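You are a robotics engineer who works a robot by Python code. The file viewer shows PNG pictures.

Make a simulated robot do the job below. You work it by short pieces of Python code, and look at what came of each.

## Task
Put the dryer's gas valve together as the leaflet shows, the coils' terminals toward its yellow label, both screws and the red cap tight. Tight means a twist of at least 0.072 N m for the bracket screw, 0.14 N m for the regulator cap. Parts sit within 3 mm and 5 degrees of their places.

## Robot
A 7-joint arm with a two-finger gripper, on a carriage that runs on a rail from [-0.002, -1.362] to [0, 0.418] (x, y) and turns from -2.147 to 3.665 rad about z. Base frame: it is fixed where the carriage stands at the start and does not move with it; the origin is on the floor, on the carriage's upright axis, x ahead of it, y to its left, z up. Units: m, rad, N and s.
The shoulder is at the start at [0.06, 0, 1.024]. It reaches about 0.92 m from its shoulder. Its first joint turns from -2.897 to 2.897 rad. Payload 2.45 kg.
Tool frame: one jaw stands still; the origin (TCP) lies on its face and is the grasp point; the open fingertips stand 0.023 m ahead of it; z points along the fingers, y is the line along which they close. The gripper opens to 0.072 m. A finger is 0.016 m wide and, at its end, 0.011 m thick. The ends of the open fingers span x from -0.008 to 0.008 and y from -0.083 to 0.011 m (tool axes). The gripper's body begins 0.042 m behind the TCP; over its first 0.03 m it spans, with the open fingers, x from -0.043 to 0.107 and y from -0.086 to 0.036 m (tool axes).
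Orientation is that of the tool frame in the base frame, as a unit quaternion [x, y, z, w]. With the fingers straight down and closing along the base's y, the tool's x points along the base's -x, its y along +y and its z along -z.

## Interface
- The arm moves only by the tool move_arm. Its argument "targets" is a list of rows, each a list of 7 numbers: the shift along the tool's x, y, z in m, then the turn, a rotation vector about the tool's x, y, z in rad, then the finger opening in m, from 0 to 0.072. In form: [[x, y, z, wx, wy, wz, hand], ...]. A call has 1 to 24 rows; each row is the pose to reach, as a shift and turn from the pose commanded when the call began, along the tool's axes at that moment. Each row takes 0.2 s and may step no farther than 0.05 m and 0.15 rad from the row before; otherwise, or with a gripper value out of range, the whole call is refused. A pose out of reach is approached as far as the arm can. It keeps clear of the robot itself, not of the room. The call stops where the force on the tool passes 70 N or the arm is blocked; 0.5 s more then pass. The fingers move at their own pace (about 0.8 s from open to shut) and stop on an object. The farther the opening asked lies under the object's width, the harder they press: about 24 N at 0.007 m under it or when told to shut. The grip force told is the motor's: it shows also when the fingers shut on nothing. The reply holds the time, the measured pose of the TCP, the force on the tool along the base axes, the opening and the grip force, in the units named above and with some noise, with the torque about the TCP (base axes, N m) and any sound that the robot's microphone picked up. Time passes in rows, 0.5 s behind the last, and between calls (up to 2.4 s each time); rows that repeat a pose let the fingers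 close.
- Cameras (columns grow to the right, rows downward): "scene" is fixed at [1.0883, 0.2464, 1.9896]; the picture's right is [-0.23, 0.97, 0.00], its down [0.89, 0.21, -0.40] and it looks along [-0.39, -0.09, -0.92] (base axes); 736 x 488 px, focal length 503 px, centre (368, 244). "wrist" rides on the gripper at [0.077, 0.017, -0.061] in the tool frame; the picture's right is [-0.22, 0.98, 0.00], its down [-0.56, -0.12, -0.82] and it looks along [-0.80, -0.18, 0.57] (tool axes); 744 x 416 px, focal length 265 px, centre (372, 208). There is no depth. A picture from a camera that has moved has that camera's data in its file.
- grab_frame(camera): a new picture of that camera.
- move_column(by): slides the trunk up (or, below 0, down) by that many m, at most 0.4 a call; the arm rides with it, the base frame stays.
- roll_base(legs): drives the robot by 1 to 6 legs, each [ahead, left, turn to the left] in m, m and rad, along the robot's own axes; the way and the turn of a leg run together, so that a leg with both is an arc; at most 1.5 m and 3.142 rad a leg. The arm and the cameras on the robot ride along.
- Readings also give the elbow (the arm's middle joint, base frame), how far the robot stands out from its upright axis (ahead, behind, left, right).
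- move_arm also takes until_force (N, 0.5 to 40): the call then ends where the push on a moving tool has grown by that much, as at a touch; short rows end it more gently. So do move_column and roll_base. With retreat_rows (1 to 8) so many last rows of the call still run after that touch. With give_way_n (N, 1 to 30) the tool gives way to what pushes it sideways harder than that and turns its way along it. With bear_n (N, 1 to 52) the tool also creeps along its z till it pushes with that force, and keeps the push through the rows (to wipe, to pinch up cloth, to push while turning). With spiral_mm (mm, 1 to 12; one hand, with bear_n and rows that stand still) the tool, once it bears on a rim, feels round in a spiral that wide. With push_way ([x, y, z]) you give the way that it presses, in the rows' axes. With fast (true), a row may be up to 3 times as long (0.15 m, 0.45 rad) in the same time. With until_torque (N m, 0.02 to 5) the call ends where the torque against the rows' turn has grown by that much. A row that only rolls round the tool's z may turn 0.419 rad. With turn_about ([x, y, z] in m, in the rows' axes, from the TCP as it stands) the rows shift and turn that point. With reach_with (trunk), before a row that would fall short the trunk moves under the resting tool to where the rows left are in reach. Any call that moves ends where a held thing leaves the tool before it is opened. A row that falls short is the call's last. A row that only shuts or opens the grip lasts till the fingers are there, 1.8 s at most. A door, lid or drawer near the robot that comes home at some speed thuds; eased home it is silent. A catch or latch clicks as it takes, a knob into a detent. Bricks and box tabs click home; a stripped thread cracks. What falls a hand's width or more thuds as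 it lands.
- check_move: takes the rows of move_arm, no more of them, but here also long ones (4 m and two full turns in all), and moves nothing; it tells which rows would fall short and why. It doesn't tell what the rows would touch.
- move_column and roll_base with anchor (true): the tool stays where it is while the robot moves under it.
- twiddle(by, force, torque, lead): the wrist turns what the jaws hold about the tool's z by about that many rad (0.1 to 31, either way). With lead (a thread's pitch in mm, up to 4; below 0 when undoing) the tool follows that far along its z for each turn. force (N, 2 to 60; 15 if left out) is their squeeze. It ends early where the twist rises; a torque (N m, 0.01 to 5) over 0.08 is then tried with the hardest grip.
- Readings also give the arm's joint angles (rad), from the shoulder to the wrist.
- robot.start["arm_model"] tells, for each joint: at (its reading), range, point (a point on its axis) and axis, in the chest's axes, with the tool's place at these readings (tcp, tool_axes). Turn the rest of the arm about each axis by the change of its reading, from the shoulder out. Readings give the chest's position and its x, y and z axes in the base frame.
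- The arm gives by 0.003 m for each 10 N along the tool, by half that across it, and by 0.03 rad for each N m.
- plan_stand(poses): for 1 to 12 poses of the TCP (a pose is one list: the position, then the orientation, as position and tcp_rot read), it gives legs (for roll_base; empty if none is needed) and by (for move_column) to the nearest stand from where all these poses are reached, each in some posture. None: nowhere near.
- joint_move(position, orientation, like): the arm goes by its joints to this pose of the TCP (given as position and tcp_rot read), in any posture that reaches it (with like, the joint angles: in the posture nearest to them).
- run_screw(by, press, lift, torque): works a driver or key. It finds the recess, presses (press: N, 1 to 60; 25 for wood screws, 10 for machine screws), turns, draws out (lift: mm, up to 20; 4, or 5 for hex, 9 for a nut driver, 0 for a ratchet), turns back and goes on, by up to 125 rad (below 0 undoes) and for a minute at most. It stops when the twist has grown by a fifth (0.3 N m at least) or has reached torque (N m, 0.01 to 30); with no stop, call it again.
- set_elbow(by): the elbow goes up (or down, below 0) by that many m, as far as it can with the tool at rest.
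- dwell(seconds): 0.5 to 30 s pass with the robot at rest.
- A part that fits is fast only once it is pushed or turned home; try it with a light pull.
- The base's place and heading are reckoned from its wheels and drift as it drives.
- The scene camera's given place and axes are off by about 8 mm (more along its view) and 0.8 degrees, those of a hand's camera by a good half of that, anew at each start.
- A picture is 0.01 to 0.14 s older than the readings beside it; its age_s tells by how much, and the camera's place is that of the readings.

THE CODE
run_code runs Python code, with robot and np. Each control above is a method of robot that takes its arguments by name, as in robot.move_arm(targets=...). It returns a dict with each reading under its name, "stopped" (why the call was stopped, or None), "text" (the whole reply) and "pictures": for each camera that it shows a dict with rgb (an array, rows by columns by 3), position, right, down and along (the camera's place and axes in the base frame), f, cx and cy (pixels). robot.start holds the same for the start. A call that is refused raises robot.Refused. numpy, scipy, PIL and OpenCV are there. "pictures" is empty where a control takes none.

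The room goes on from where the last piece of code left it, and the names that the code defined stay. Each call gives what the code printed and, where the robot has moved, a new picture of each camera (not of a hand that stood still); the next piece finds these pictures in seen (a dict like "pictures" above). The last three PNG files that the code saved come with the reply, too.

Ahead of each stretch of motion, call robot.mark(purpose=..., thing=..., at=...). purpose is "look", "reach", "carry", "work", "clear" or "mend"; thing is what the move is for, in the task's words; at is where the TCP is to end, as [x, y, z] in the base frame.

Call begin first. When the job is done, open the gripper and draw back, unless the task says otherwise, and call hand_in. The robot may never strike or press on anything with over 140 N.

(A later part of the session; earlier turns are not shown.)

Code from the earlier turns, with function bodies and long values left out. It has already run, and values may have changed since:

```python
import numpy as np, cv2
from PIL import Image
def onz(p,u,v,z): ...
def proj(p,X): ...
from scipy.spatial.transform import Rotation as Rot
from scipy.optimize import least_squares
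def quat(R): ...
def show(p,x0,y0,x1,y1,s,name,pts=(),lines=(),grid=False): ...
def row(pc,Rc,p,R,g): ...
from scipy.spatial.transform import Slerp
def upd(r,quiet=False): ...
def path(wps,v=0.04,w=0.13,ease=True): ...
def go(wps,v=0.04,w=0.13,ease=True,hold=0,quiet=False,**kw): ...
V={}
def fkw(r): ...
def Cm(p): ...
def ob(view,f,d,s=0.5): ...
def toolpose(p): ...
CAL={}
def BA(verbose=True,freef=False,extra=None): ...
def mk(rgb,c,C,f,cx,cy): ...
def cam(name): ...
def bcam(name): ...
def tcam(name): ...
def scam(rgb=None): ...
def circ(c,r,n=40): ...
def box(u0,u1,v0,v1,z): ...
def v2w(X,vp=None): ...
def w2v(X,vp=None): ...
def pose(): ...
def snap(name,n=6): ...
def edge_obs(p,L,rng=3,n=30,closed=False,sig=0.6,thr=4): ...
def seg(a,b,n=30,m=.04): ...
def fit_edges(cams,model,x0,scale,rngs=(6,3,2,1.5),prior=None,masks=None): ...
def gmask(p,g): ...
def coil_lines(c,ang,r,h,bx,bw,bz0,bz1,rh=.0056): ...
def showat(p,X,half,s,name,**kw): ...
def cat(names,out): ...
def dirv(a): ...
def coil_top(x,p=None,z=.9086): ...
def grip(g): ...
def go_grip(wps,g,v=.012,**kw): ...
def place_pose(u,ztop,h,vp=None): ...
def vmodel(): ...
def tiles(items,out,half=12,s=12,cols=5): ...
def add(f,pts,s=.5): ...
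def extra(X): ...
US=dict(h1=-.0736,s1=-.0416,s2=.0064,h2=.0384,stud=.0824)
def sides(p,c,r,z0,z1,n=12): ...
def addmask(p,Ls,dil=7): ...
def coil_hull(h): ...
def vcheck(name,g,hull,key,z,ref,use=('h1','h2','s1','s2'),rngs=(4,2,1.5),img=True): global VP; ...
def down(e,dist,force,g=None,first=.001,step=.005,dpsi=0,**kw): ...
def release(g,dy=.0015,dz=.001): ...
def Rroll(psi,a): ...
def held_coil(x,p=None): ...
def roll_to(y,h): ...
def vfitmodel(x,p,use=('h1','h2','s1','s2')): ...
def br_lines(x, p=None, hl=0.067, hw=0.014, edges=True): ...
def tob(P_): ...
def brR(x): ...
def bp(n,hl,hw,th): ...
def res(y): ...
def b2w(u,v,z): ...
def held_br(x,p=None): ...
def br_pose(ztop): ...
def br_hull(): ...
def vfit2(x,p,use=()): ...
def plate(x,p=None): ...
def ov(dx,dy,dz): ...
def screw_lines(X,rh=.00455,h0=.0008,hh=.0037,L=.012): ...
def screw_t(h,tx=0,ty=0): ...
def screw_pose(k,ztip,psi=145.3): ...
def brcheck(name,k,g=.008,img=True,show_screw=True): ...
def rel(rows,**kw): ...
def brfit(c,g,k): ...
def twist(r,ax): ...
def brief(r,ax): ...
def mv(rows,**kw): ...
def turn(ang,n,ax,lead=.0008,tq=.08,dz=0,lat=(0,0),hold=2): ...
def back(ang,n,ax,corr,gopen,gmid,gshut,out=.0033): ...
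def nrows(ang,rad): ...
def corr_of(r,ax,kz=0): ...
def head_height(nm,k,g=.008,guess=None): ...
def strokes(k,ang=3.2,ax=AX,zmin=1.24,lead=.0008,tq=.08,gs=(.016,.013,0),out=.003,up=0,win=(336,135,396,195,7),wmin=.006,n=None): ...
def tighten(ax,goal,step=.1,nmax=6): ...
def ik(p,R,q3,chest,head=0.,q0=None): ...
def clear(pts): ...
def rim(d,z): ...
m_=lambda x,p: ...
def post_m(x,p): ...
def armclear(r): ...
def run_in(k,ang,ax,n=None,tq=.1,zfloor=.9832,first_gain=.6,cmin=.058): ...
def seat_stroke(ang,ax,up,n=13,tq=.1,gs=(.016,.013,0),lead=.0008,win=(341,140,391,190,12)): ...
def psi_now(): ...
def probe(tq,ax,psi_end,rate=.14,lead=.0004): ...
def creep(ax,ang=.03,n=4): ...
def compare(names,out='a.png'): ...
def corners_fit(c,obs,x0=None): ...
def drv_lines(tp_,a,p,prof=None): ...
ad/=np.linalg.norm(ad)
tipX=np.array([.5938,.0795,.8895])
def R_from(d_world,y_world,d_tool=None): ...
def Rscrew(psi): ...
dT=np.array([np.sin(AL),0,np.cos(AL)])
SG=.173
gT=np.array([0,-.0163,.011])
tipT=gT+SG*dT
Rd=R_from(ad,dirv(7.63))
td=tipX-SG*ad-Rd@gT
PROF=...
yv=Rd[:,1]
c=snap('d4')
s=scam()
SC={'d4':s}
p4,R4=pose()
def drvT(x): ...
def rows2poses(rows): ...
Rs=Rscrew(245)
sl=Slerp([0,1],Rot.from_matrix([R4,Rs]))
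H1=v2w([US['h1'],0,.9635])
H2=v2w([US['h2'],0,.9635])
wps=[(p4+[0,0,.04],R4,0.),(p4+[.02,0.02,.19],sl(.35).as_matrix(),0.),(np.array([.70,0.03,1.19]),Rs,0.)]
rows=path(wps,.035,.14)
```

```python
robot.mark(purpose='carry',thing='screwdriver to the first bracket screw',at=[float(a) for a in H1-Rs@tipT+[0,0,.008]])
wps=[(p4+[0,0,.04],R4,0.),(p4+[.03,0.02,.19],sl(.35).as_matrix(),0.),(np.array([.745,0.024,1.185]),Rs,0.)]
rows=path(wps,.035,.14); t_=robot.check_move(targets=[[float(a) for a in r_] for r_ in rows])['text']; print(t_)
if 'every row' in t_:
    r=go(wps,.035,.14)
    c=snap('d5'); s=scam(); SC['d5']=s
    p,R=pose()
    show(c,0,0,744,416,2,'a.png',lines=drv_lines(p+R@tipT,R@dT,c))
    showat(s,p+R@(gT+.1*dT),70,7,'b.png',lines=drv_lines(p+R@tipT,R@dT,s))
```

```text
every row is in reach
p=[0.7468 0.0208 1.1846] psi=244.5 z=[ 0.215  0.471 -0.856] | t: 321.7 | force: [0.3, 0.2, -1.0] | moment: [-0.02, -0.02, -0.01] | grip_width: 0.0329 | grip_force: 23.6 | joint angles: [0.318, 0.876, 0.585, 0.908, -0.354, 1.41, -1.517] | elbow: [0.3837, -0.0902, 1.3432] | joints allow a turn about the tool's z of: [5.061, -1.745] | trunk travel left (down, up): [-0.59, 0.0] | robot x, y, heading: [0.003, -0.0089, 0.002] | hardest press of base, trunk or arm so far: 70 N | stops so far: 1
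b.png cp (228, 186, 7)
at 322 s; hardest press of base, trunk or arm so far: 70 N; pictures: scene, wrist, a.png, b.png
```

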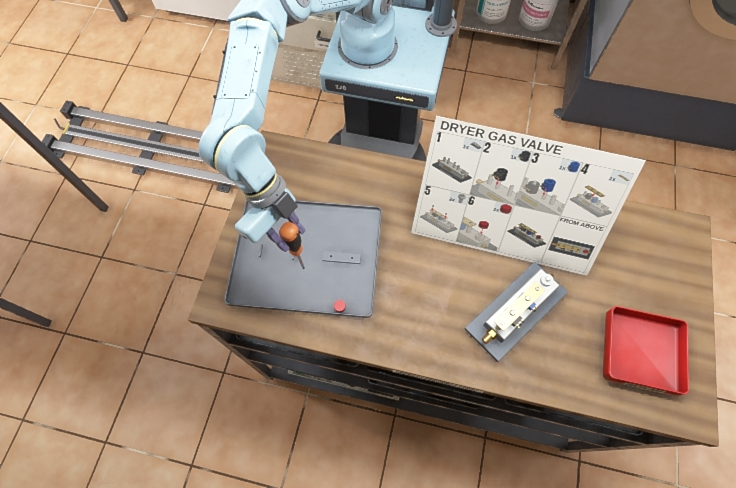

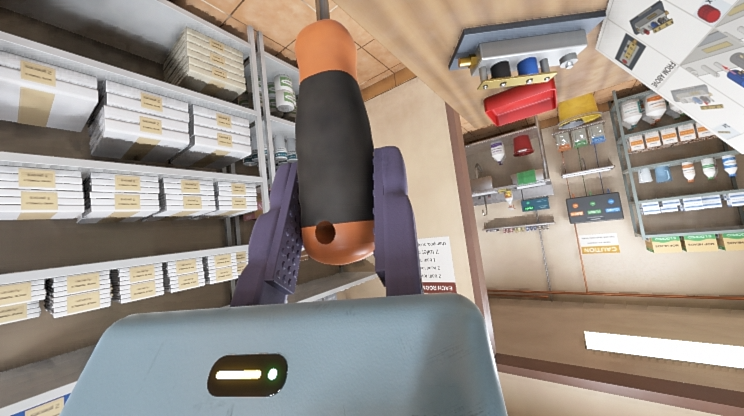

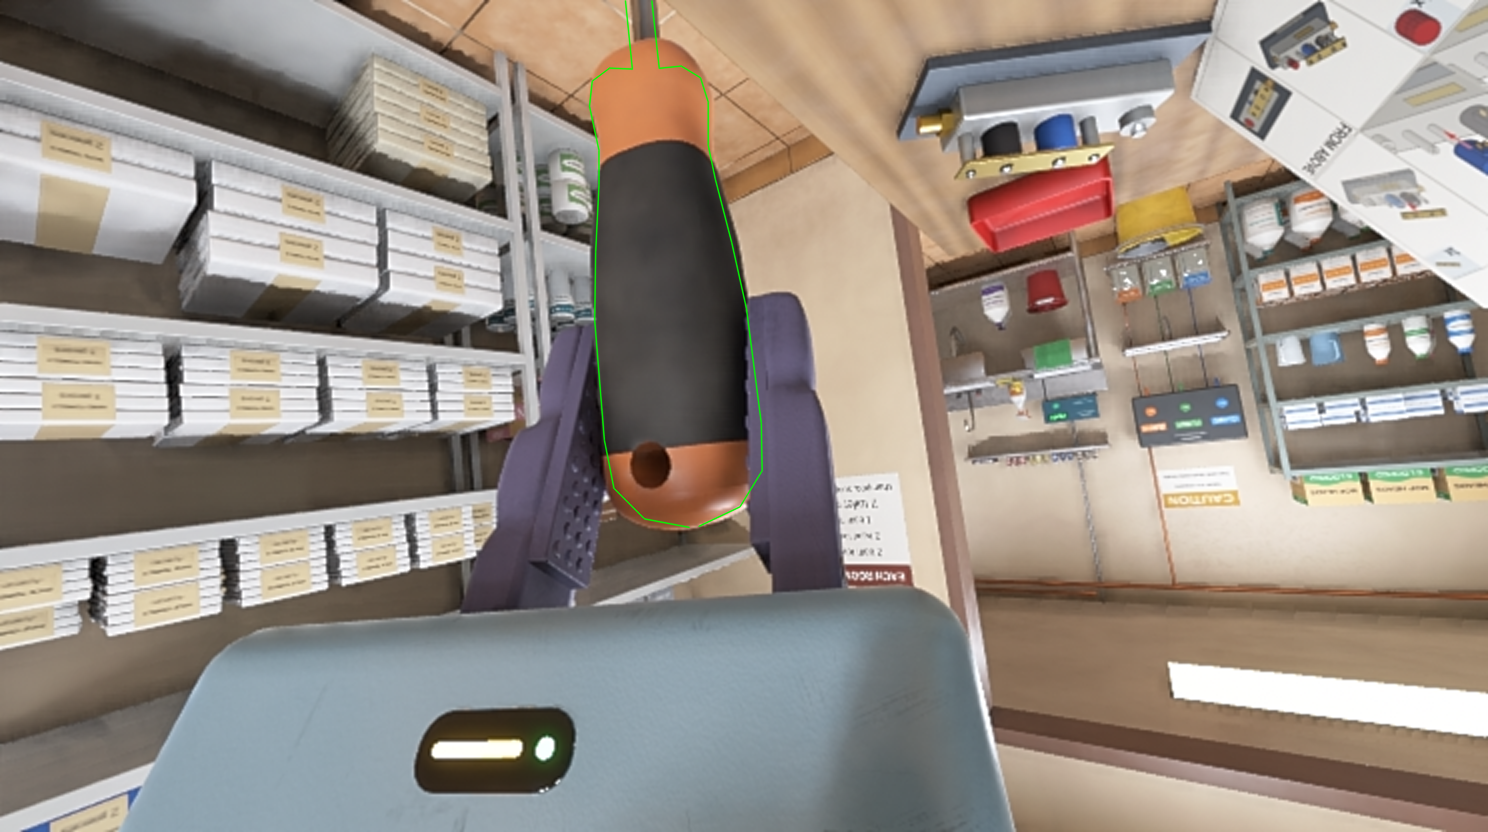

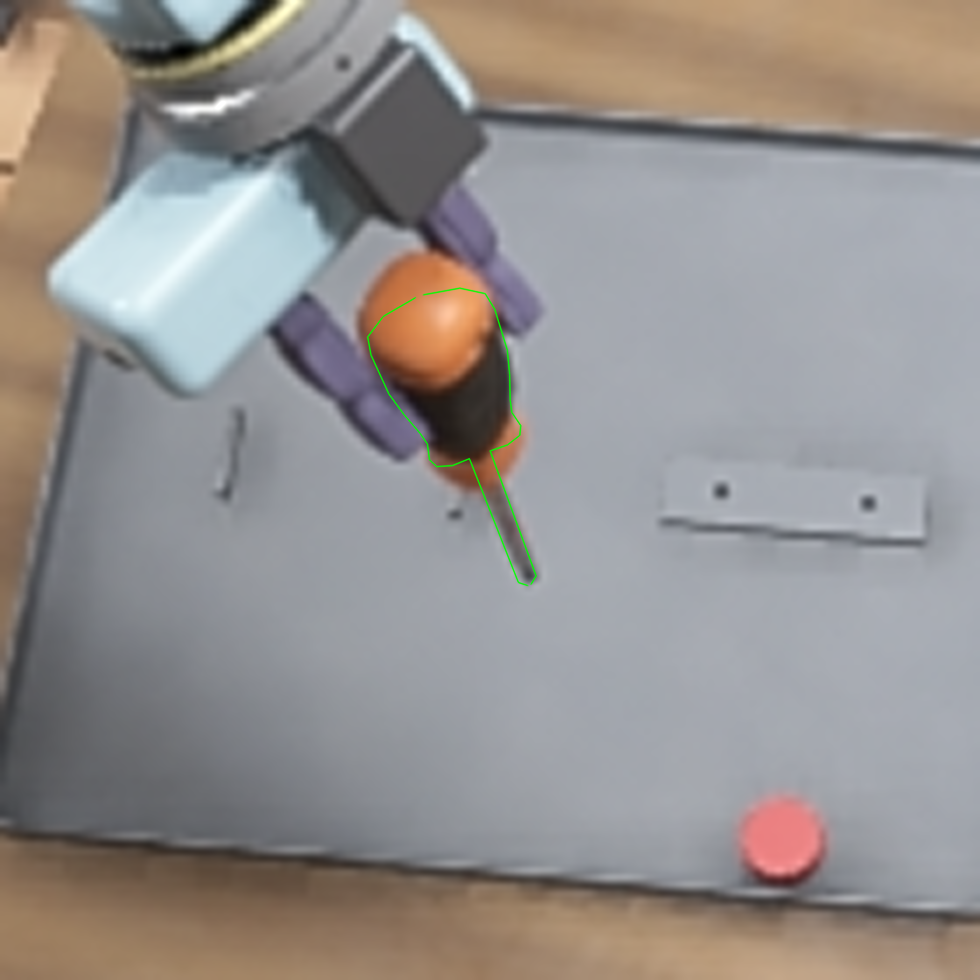

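```python
r=roll_to(.412,.01); print(armclear(r))
c=snap('d6'); s=scam(); SC['d6']=s
p,R=pose(); print('tip',p+R@tipT,'H1',H1)
heads=[circ(H1,.0045),circ(H2,.0045)]
showat(s,p+R@(gT+.15*dT),50,10,'b.png',lines=drv_lines(p+R@tipT,R@dT,s)+heads)
showat(s,p+R@(gT+.15*dT),50,10,'a.png')
```

```text
p=[0.7456 0.4508 1.1849] psi=244.9 z=[ 0.212  0.471 -0.856] | t: 324.1 | force: [-0.2, 0.7, -1.0] | moment: [-0.04, 0.03, 0.01] | grip_width: 0.0329 | grip_force: 23.9 | joint angles: [0.316, 0.878, 0.583, 0.906, -0.354, 1.412, -1.517] | elbow: [0.3818, 0.3337, 1.3424] | trunk travel left (down, up): [-0.59, 0.0] | robot x, y, heading: [0.0008, 0.4103, 0.011] | hardest press of base, trunk or arm so far: 70 N | stops so far: 1
0.1862
tip [0.76128558 0.45071755 1.00292594] H1 [0.77023173 0.44913272 0.9635    ]
b.png cp (461, 260, 10)
a.png cp (461, 260, 10)
at 324 s; hardest press of base, trunk or arm so far: 70 N; pictures: scene, wrist, b.png, a.png
```

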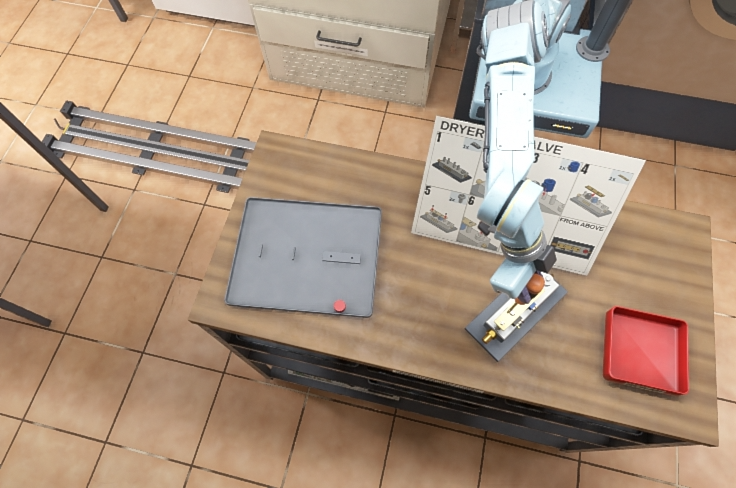

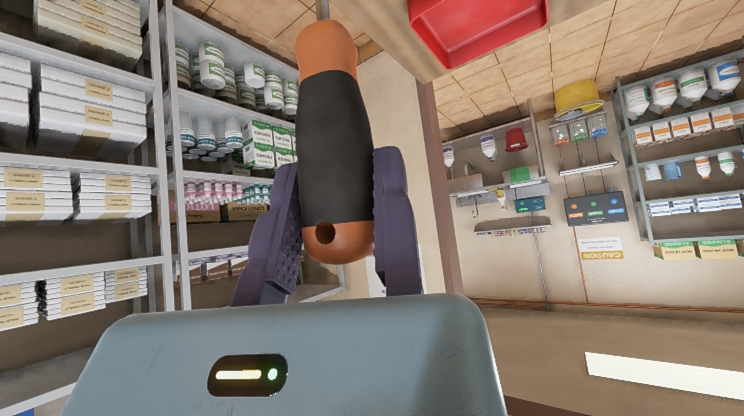

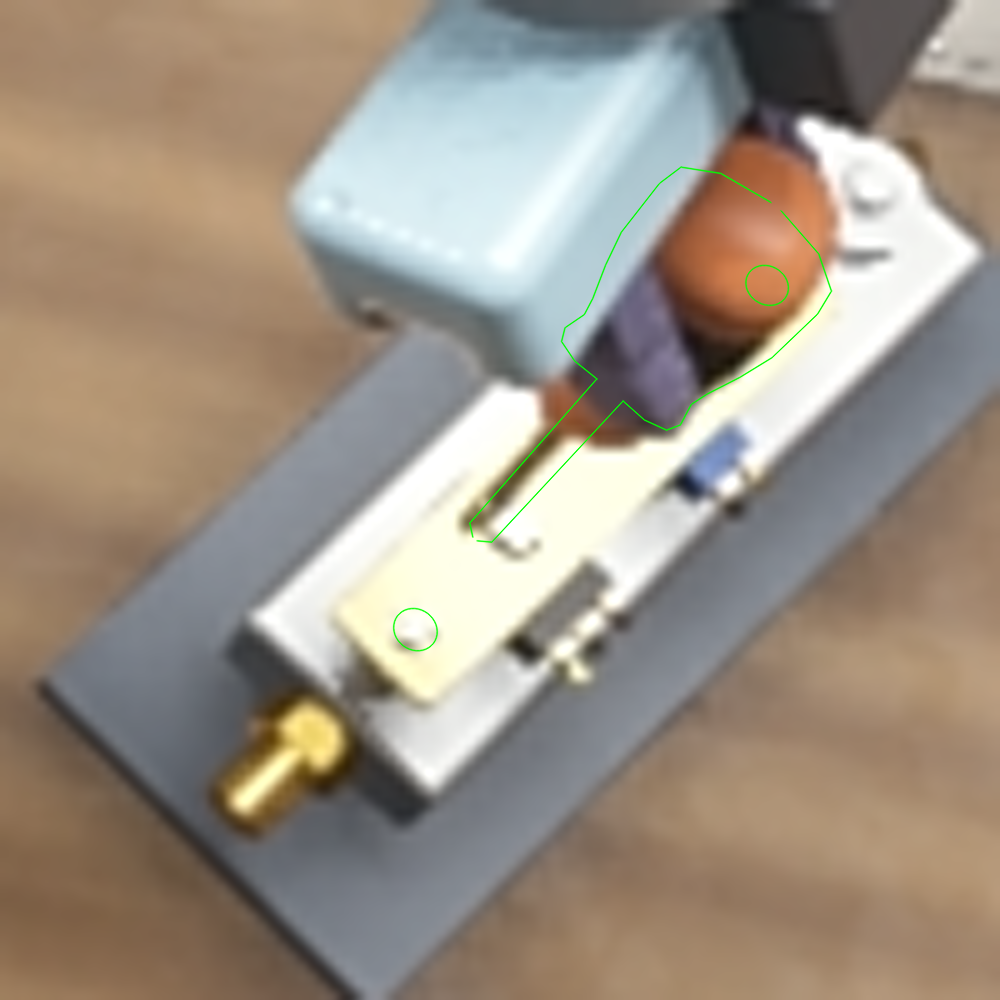

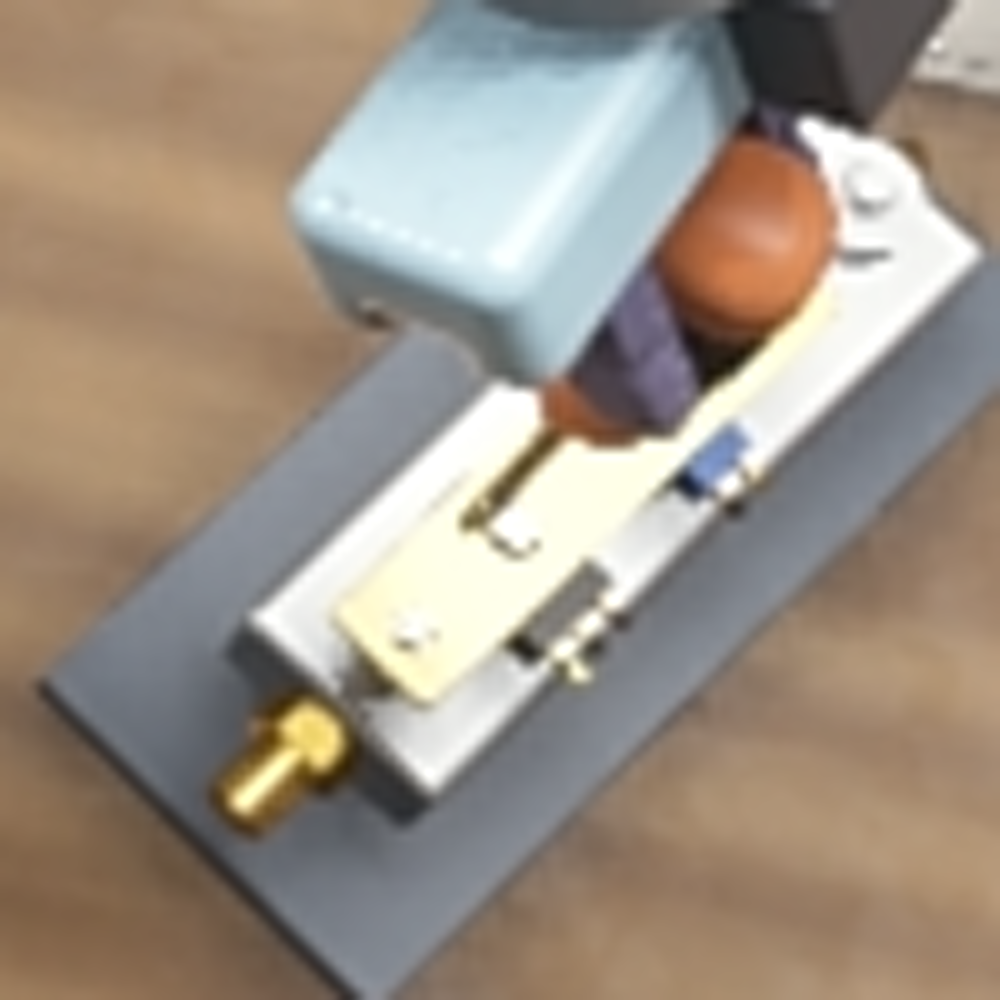

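```python
def sil(tp_,a,p,x0,y0,w,h,S=10,prof=None,smin=0,smax=1):
    prof=PROF if prof is None else prof
    ss=np.unique(np.r_[np.linspace(0,.205,206),.1026]); ss=ss[(ss>=smin)&(ss<=smax)]; rr=np.interp(ss,prof[:,0]+np.arange(len(prof))*1e-7,prof[:,1])
    e1=np.cross(a,[1,.3,0]); e1/=np.linalg.norm(e1); e2=np.cross(a,e1); t=np.linspace(0,2*np.pi,40)
    m=np.zeros((h*S,w*S),np.uint8)
    for s_,r_ in zip(ss,rr):
        uv=proj(p,tp_-s_*a+r_*(np.cos(t)[:,None]*e1+np.sin(t)[:,None]*e2)); q=(((uv-[x0,y0]+.5)*S-.5)*16).round().astype(np.int32)
        cv2.fillConvexPoly(m,q,255,cv2.LINE_8,4)
    return m
def show_sil(p,tp_,a,half,S,name,ctr=None,extra=()):
    u,v=proj(p,tp_-.1*a if ctr is None else ctr).round().astype(int); x0,y0=u-half,v-half
    show(p,x0,y0,x0+2*half,y0+2*half,S,name,lines=extra); im=np.array(Image.open(name))
    m=sil(tp_,a,p,x0,y0,2*half,2*half,S); cs,_=cv2.findContours(m,cv2.RETR_LIST,cv2.CHAIN_APPROX_NONE); cv2.drawContours(im,cs,-1,(0,255,255),1); Image.fromarray(im).save(name); return x0,y0
for nm,fn in (('d5','a.png'),('d6','b.png')):
    p_,R_=toolpose(V[nm]); print(show_sil(SC[nm],p_+R_@tipT,R_@dT,32,14,fn))
cat(['a.png','b.png'],'c.png')
```

```text
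(np.int64(264), np.int64(219))
(np.int64(489), np.int64(267))
at 324 s; hardest press of base, trunk or arm so far: 70 N; pictures: c.png
```

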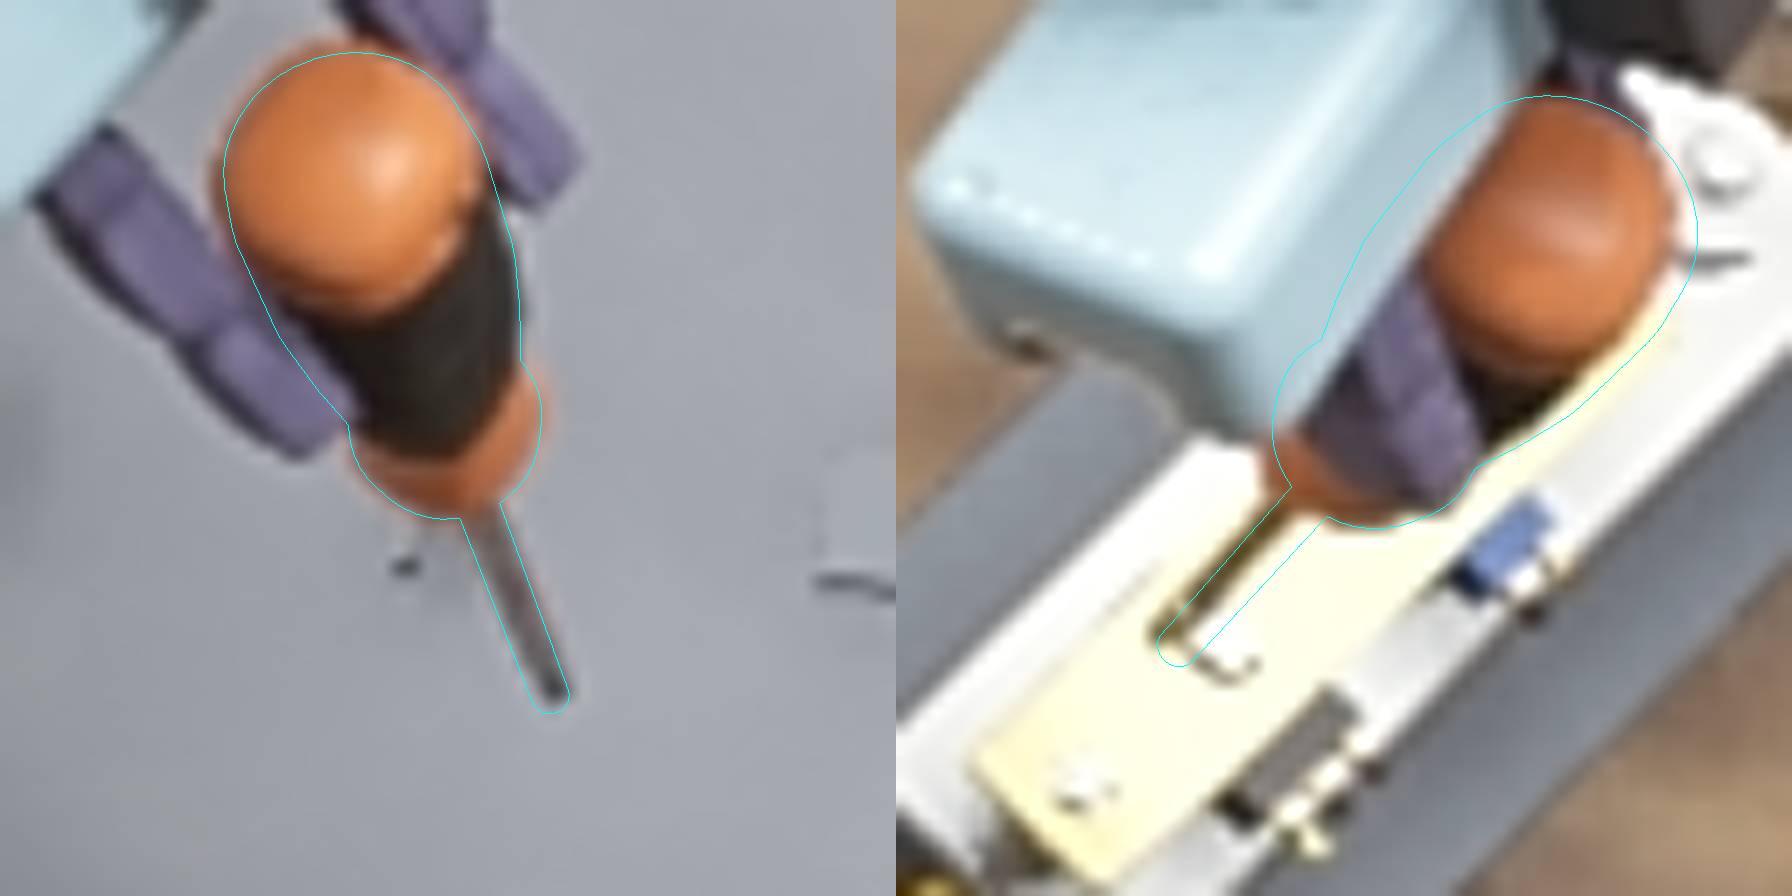

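```python
s=SC['d6']; p,R=pose(); tip=p+R@tipT; u,v=proj(s,tip); OFF=onz(s,u-1,v-1,tip[2])-tip; print(OFF)
Rs=Rscrew(248)
tgt=H1-OFF-Rs@tipT+[0,0,.006]
r=go([(tgt+[0,0,.010],Rs,0.),(tgt,Rs,0.,.006)],v=.012)
c=snap('d7'); s=scam(); SC['d7']=s
p,R=pose(); print('tip',p+R@tipT+OFF-H1, 'axis',R@dT)
print(show_sil(s,p+R@tipT+OFF,R@dT,20,22,'a.png',ctr=H1+[0,0,.02],extra=heads))
showat(s,H1+[0,0,.02],20,22,'b.png'); cat(['a.png','b.png'],'c.png')
```

```text
[-0.00161782 -0.0022131   0.        ]
p=[0.7544 0.4491 1.1506] psi=248.1 z=[ 0.191  0.475 -0.859] | t: 325.4 | force: [0.1, 0.6, -0.3] | moment: [0.02, -0.01, -0.05] | grip_width: 0.0323 | grip_force: 23.9 | joint angles: [0.312, 0.934, 0.588, 0.901, -0.361, 1.384, -1.567] | elbow: [0.3966, 0.3304, 1.322] | joints allow a turn about the tool's z of: [5.236, -1.571] | trunk travel left (down, up): [-0.59, 0.0] | robot x, y, heading: [0.0008, 0.41, 0.011] | hardest press of base, trunk or arm so far: 70 N | stops so far: 1
tip [-0.00075921 -0.00283309  0.00516423] axis [-0.00354366 -0.00217643 -0.99999135]
(np.int64(484), np.int64(300))
b.png cp (484, 300, 22)
at 325 s; hardest press of base, trunk or arm so far: 70 N; pictures: scene, wrist, c.png
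```

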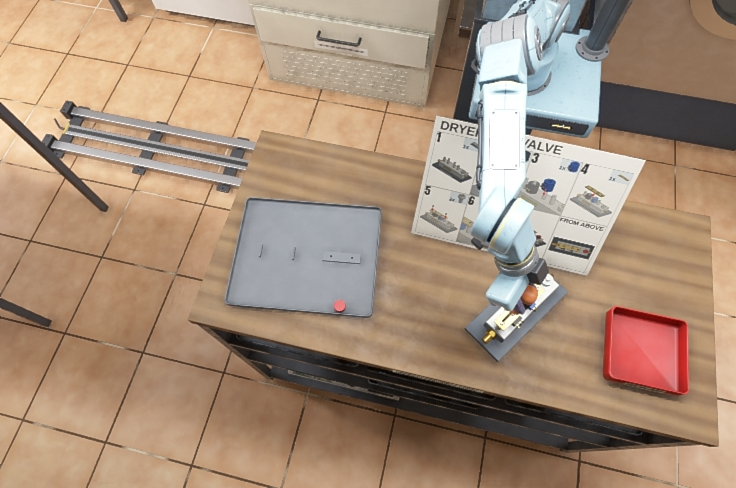

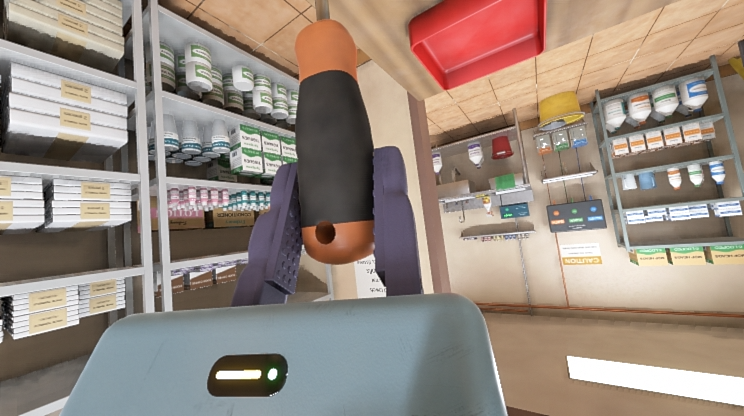

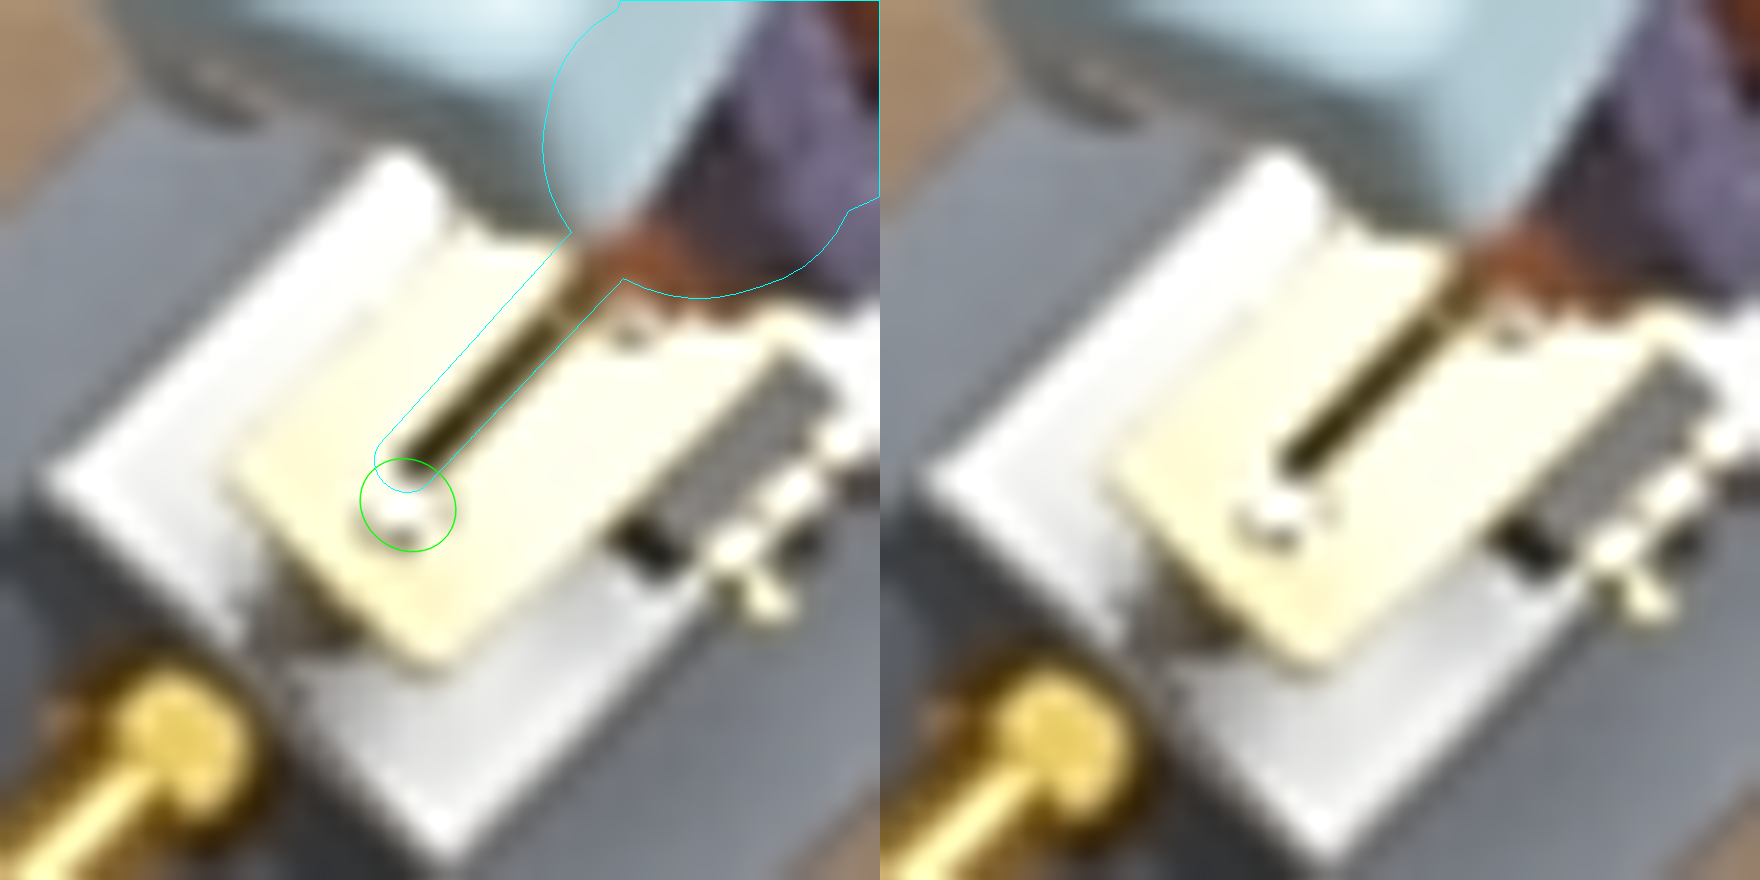

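```python
s=SC['d7']; p,R=pose(); tip=p+R@tipT+OFF; u,v=proj(s,tip); OFF=OFF+onz(s,u+.45,v+.2,tip[2])-tip; e=H1-(p+R@tipT+OFF); print(OFF,e)
robot.mark(purpose='work',thing='first bracket screw',at=[float(a) for a in p+e])
def rowsW(ds):
    p,R=pose(); return [[float(a) for a in R.T@np.array(d)]+[0,0,0,0.] for d in ds]
def dstate(r):
    p,R=np.array(r['position']),Rot.from_quat(r['tcp_rot']).as_matrix(); pf,Rf=fkw(r)
    tip=(p+R@tipT)*.6+.4*(pf+Rf@tipT)+OFF; F=np.array(r.get('mean force',r['force'])); M=np.array(r['moment'])
    Mt=M-np.cross(R@tipT,F); Mg=M-np.cross(R@gT,F)
    ex=[l for l in r['text'].split('\n') if not l.startswith(('t:','position','tcp_rot','force','mean force','moment','grip_','joint','elbow','trunk','robot x','stands','chest','hardest','stops so'))]
    print(f"t={r['t']} tip-H={((tip-HC)*1000).round(1)} psi={np.degrees(np.arctan2(R[1,0],R[0,0]))%360:.1f} F={F.round(1)} Mgrip={Mg.round(3)} g={r['grip_width']} clear={armclear(r)}",ex)
HC=H1
lat=np.array([e[0],e[1],0])
rows=rowsW([lat*.8+[0,0,-.001]]+[lat+[0,0,-d] for d in np.arange(.002,.0125,.001)])
r=mv(rows,until_force=3); dstate(r)
c=snap('d8'); s=scam(); SC['d8']=s
p,R=pose(); print('tip',p+R@tipT+OFF-H1, 'axis',R@dT)
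print(show_sil(s,p+R@tipT+OFF,R@dT,20,22,'a.png',ctr=H1+[0,0,.02],extra=heads))
showat(s,H1+[0,0,.02],20,22,'b.png'); cat(['a.png','b.png'],'c.png')
```

```text
[-0.00140604 -0.00125266  0.        ] [ 0.00054743  0.00187266 -0.00516423]
t=327.7 tip-H=[ 1.3 -0.5  1.4] psi=248.1 F=[-0.7  0.1  0.3] Mgrip=[-0.001 -0.011 -0.001] g=0.0323 clear=0.1669 ["stopped in row 9: the force on the tool changed by as much as was asked; the commanded pose now lies on the row's line, as far along as the tool got"]
tip [0.00183724 0.00039908 0.0013202 ] axis [ 0.00476264 -0.00254145 -0.99998543]
(np.int64(484), np.int64(300))
b.png cp (484, 300, 22)
at 328 s; hardest press of base, trunk or arm so far: 70 N; pictures: scene, wrist, c.png
```

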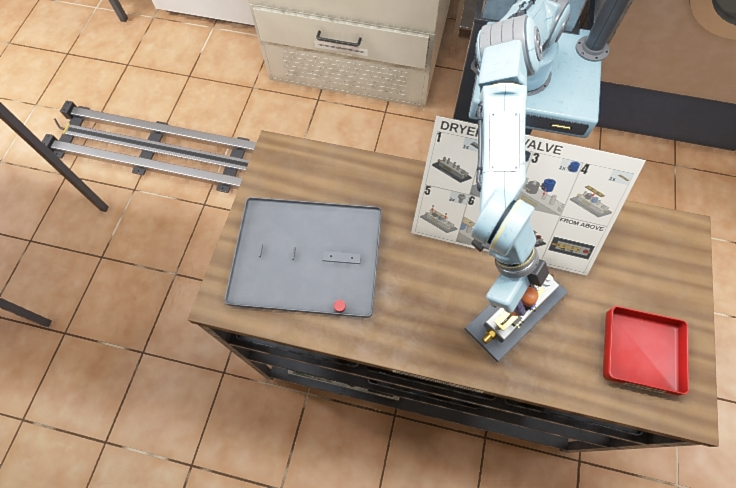

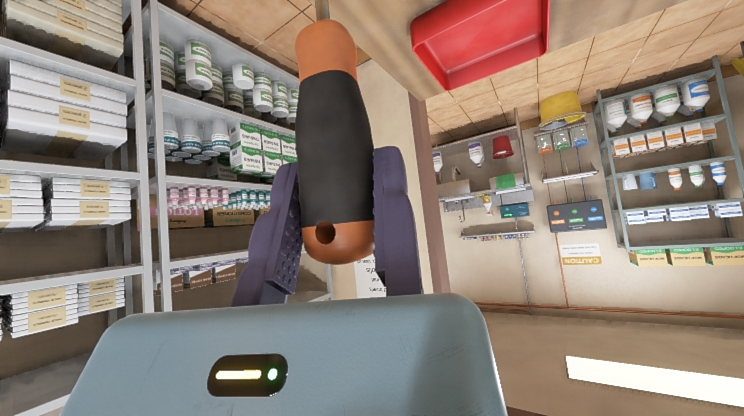

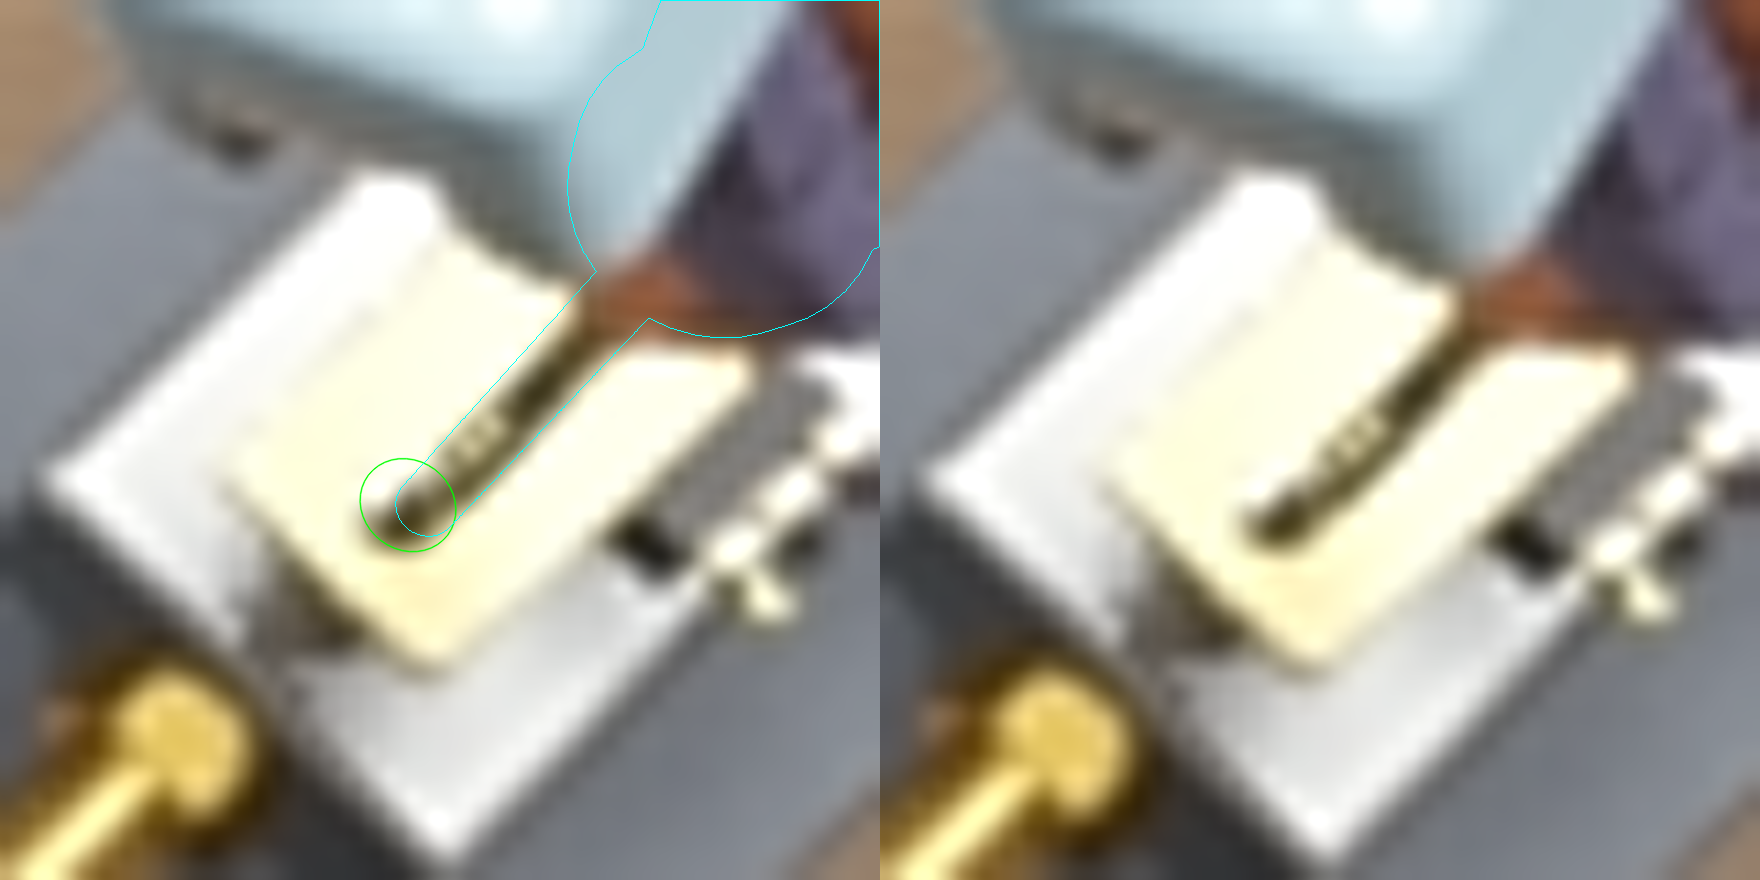

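```python
from scipy.ndimage import map_coordinates, gaussian_filter
def gray(im,s=1.): 
    g=gaussian_filter(im.astype(float).mean(2),s); return np.log(g+15)-gaussian_filter(np.log(g+15),8)
def vo(a,b,verbose=True):
    "tool pose at b, given tool pose at a (VOP[a]), from the wrist pictures and the scene pictures of the hand"
    pa,Ra=VOP[a]; ca=mk(V[a]['rgb'],pa+Ra@CAL['mt'],Ra@CAL['mr'],CAL['f'],371.5,207.5)
    m=gmask({},.033)['mask']|(sil(tipT,dT,tcam(a),0,0,744,416,1,smin=.04)>0); m=cv2.dilate(m.astype(np.uint8),np.ones((31,31),np.uint8))>0
    A=gray(V[a]['rgb']); B=gray(V[b]['rgb']); gy,gx=np.gradient(A); gm=np.hypot(gx,gy); m[:6]=m[-6:]=True; m[:,:6]=m[:,-6:]=True
    vv,uu=np.nonzero(~m&(gm>.03)); d=(uu[:,None]-371.5)/CAL['f']*ca['right']+(vv[:,None]-207.5)/CAL['f']*ca['down']+ca['along']; d/=np.linalg.norm(d,axis=1)[:,None]
    o=ca['position']; t=np.where(d[:,2]<-.01,(.895-o[2])/d[:,2],9); X=o+d*t[:,None]; near=(X[:,0]>.39)&(X[:,0]<.99)&(X[:,1]<1.)&(X[:,1]>-.25)&(d[:,2]<-.01)
    t2=np.minimum(np.where(d[:,2]<-.01,-o[2]/d[:,2],9),2.6); X=np.where(near[:,None],X,o+d*t2[:,None]); I=A[vv,uu]
    # scene: hand
    sa,sb=SC[a],SC[b]; SA,SB=[gaussian_filter(q['rgb'].astype(float),(.7,.7,0)) for q in (sa,sb)]
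    u0,v0=proj(sa,pa+Ra@(gT-.02*dT)).round().astype(int); pv,pu=np.mgrid[v0-8:v0+9,u0-8:u0+9]; k=np.hypot(pv-v0,pu-u0)<=8; pv,pu=pv[k],pu[k]
    Y=np.array([Ra.T@(onz(sa,u,v,(pa+Ra@(gT-.02*dT))[2])-pa) for u,v in zip(pu,pv)]); J=SA[pv,pu]
    p0a,R0a=toolpose(V[a]); p0b,R0b=toolpose(V[b]); p0=pa+p0b-p0a; R0=R0b@R0a.T@Ra
    def get(x): return p0+x[:3],Rot.from_rotvec(x[3:6]).as_matrix()@R0
    x=np.zeros(7)
    for sg in (3,1.5,0):
        A_,B_=(gaussian_filter(A,sg),gaussian_filter(B,sg)) if sg else (A,B); I=A_[vv,uu]
        def pr(x):
            p,R=get(x); return proj(mk(None,p+R@CAL['mt'],R@CAL['mr'],CAL['f'],371.5,207.5),X)
        uv=pr(x); ok=(uv[:,0]>5)&(uv[:,0]<738)&(uv[:,1]>5)&(uv[:,1]<410); qi=np.clip(uv.round().astype(int),0,[743,415]); ok&=~m[qi[:,1],qi[:,0]]
        def res(x):
            p,R=get(x); uv=pr(x)[ok]; e=(map_coordinates(B_,uv.T[::-1],order=1,mode='nearest')-I[ok])*np.where(near[ok],1,.4)
            q=proj(sb,Y@R.T+p); e2=np.concatenate([map_coordinates(SB[...,c_],q.T[::-1],order=1)*(1+x[6])-J[:,c_] for c_ in range(3)])/100
            return np.r_[e,e2,x[:3]/.001*.1]
        x=least_squares(res,x,x_scale=[.001]*3+[.003]*3+[.01],loss='soft_l1',f_scale=.03,diff_step=None).x
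    VOP[b]=get(x); p,R=VOP[b]
    if verbose: print(b,'near',near.sum(),'n',len(X),'rms',np.sqrt((res(x)**2).mean()).round(4),'corr',(x*1000).round(1),'tip shift mm',((p+R@tipT-pa-Ra@tipT)*1000).round(2))
    return VOP[b]
def inhand(a,b):
    out=[]
    for (u,v,w,h) in ((326,72,22,12),(322,25,14,14),(328,230,24,16)):
        A,B=[gaussian_filter(V[n]['rgb'].astype(float),(.8,.8,0)) for n in (a,b)]; pv,pu=np.mgrid[v-h:v+h+1,u-w:u+w+1]
        A,B=[(q[...,0]-q[...,2])/(q.sum(2)+60) for q in (A,B)]
        f=lambda x:(map_coordinates(B,[pv+x[1],pu+x[0]],order=1)*(1+x[2])+x[3]-A[pv,pu]).ravel()
        out.append(least_squares(f,[.01,.01,0,0],loss='soft_l1',f_scale=.02).x[:2])
    print('in-hand px shift (neck, collar, hole):',np.round(out,2).tolist()); return np.array(out)
p7,R7=toolpose(V['d7']); VOP={'d7':(p7+OFF,R7)}
for b in ('d6','d8'):
    p_,R_=vo('d7',b); print((p_+R_@tipT-H1)*1000)
inhand('d7','d8'); inhand('d4','d7')
```

```text
d6 near 5027 n 83104 rms 0.059 corr [ -0.8   3.4  -3.   -1.4  -7.6  -1.4 -69.3] tip shift mm [-9.23  5.32 31.41]
[-9.77565528  3.44868769 36.57561201]
d8 near 5027 n 83104 rms 0.021 corr [ 0.9 -0.3 -0.4  2.2  2.4  0.5  7.4] tip shift mm [ 2.84  2.39 -4.32]
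[2.28957104 0.51306218 0.84121317]
in-hand px shift (neck, collar, hole): [[-0.02, -0.02], [-0.14, 0.09], [0.04, 0.01]]
in-hand px shift (neck, collar, hole): [[0.83, -0.13], [-2.21, 1.7], [0.05, -0.06]]
at 328 s; hardest press of base, trunk or arm so far: 70 N; pictures: none, as the robot has not moved
```

```python
def look(nm,ref='d7',pic=True):
    c=snap(nm); s=scam(); SC[nm]=s
    p_,R_=vo(ref,nm); print('VO tip-H',((p_+R_@tipT-HC)*1000).round(2),'axis',(R_@dT).round(3)); inhand(ref,nm)
    if pic:
        show_sil(s,p_+R_@tipT,R_@dT,20,22,'a.png',ctr=HC+[0,0,.02],extra=heads)
        showat(s,HC+[0,0,.02],20,22,'b.png'); cat(['a.png','b.png'],'c.png')
    return p_+R_@tipT-HC
PW=[float(a) for a in dT]
lat=np.array([-.0023,-.0005,0])
r=mv(rowsW([lat*a for a in (.25,.5,.75,1,1,1)]),bear_n=2.5,push_way=PW); dstate(r)
e=look('d9')
```

```text
t=329.1 tip-H=[-0.2  0.3 -1.3] psi=248.2 F=[-0.1  0.   1.6] Mgrip=[ 0.001 -0.013  0.01 ] g=0.0323 clear=0.1696 []
d9 near 5027 n 83104 rms 0.0228 corr [ 1.3 -0.4 -0.   0.8  3.6 -0.1 -3.4] tip shift mm [ 0.49  1.7  -6.49]
VO tip-H [-0.06 -0.18 -1.33] axis [ 0.003  0.    -1.   ]
in-hand px shift (neck, collar, hole): [[-0.06, -0.02], [0.03, 0.0], [0.09, 0.05]]
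b.png cp (484, 300, 22)
at 329 s; hardest press of base, trunk or arm so far: 70 N; pictures: scene, wrist, c.png
```

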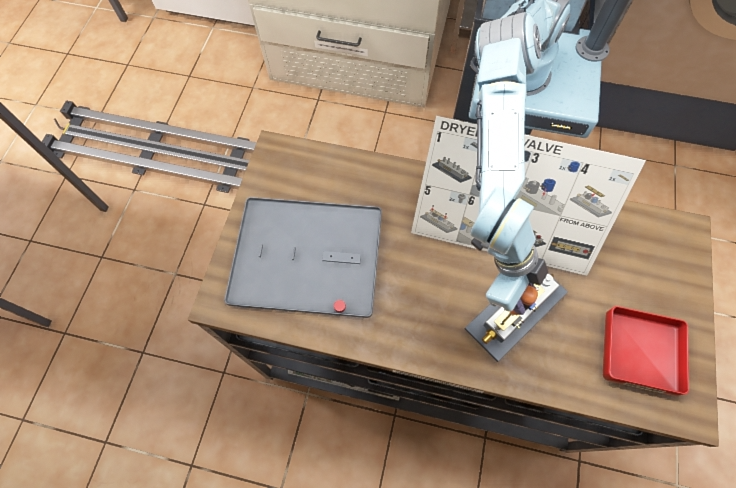

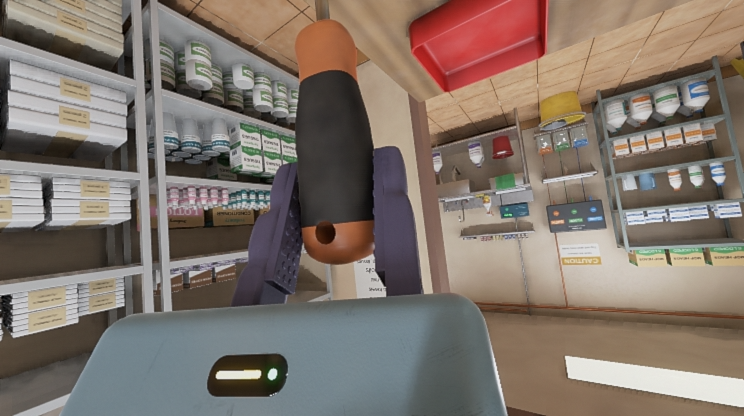

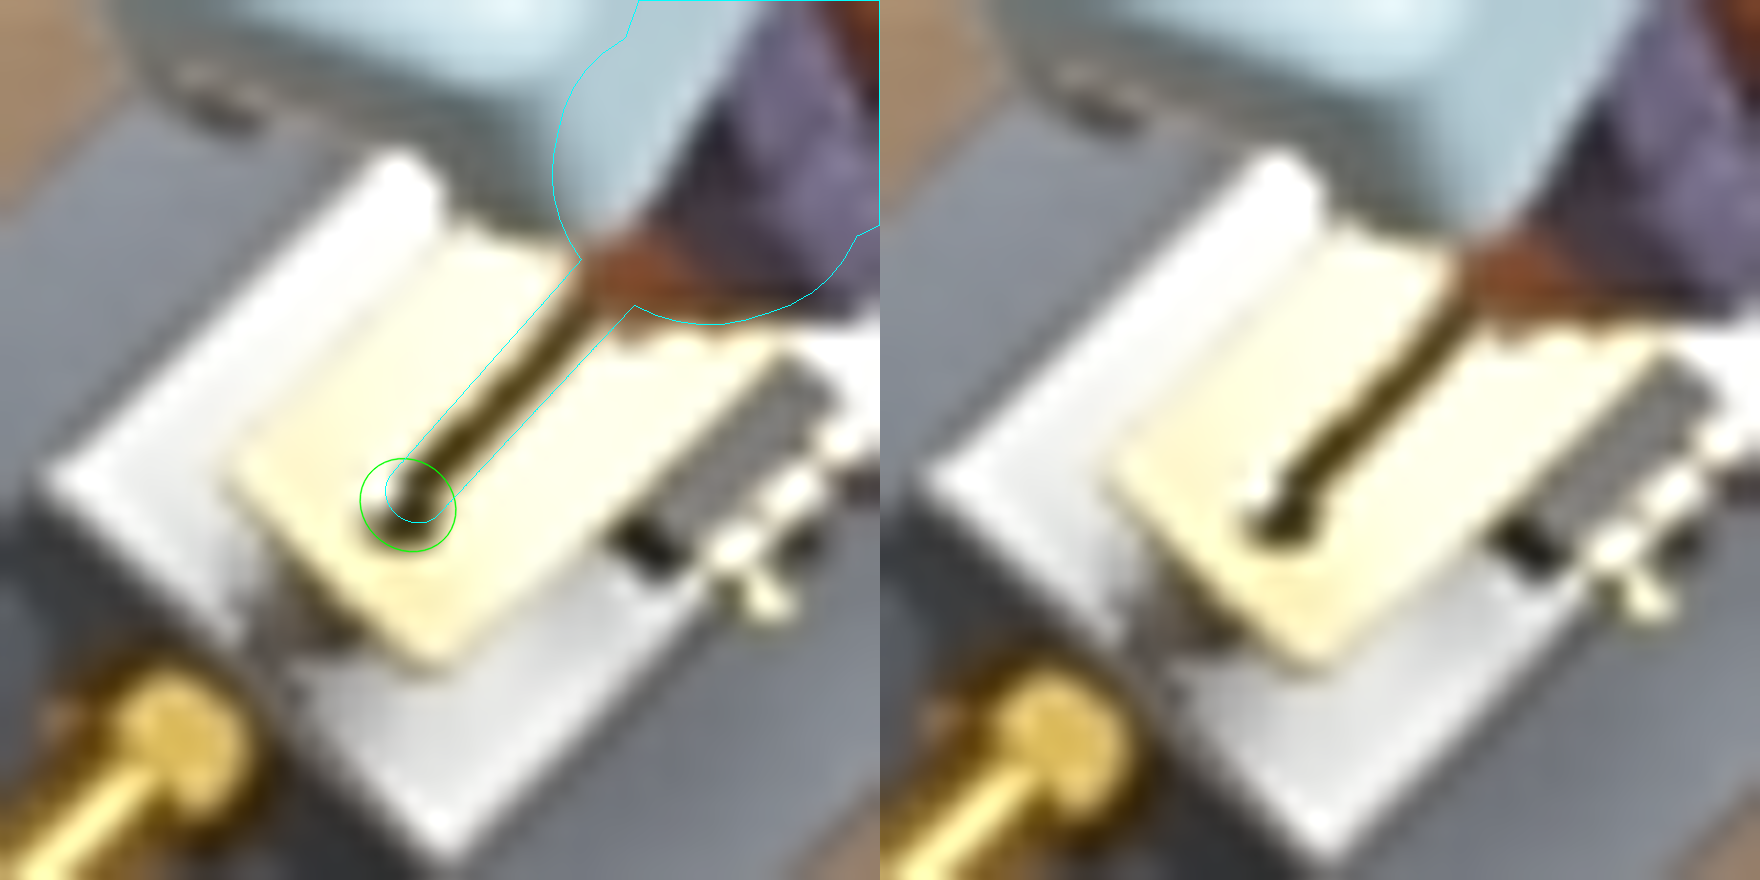

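```python
def dturn(ang,n,tq=None,bear=9,pre=0,hold=0):
    rows=[[0]*6+[0.]]*pre+[[0,0,0,*(dT*ang*a),0.] for a in np.arange(1,n+1)/n]; rows+=[rows[-1]]*hold
    kw={} if tq is None else dict(until_torque=tq)
    r=mv(rows,turn_about=[float(a) for a in tipT],bear_n=bear,push_way=PW,**kw); dstate(r); return r
r=dturn(.63,18,tq=.11,pre=2)
e=look('d10')
```

```text
t=332.9 tip-H=[ 0.5 -0.6 -2.1] psi=222.7 F=[-0.5  0.8 -0.5] Mgrip=[-0.072  0.008  0.022] g=0.0323 clear=0.2054 ['stopped in row 16: the torque grew by the amount asked; the commanded pose is now the measured one']
d10 near 5027 n 83104 rms 0.0713 corr [ 2.  -4.3  4.5  0.4  9.3 14.5 55.4] tip shift mm [ 1.18 -3.07 -3.17]
VO tip-H [ 0.63 -4.94  1.99] axis [ 0.001  0.001 -1.   ]
in-hand px shift (neck, collar, hole): [[-0.67, -0.14], [-1.75, -0.3], [0.62, 0.41]]
b.png cp (484, 300, 22)
at 333 s; hardest press of base, trunk or arm so far: 70 N; pictures: scene, wrist, c.png
```

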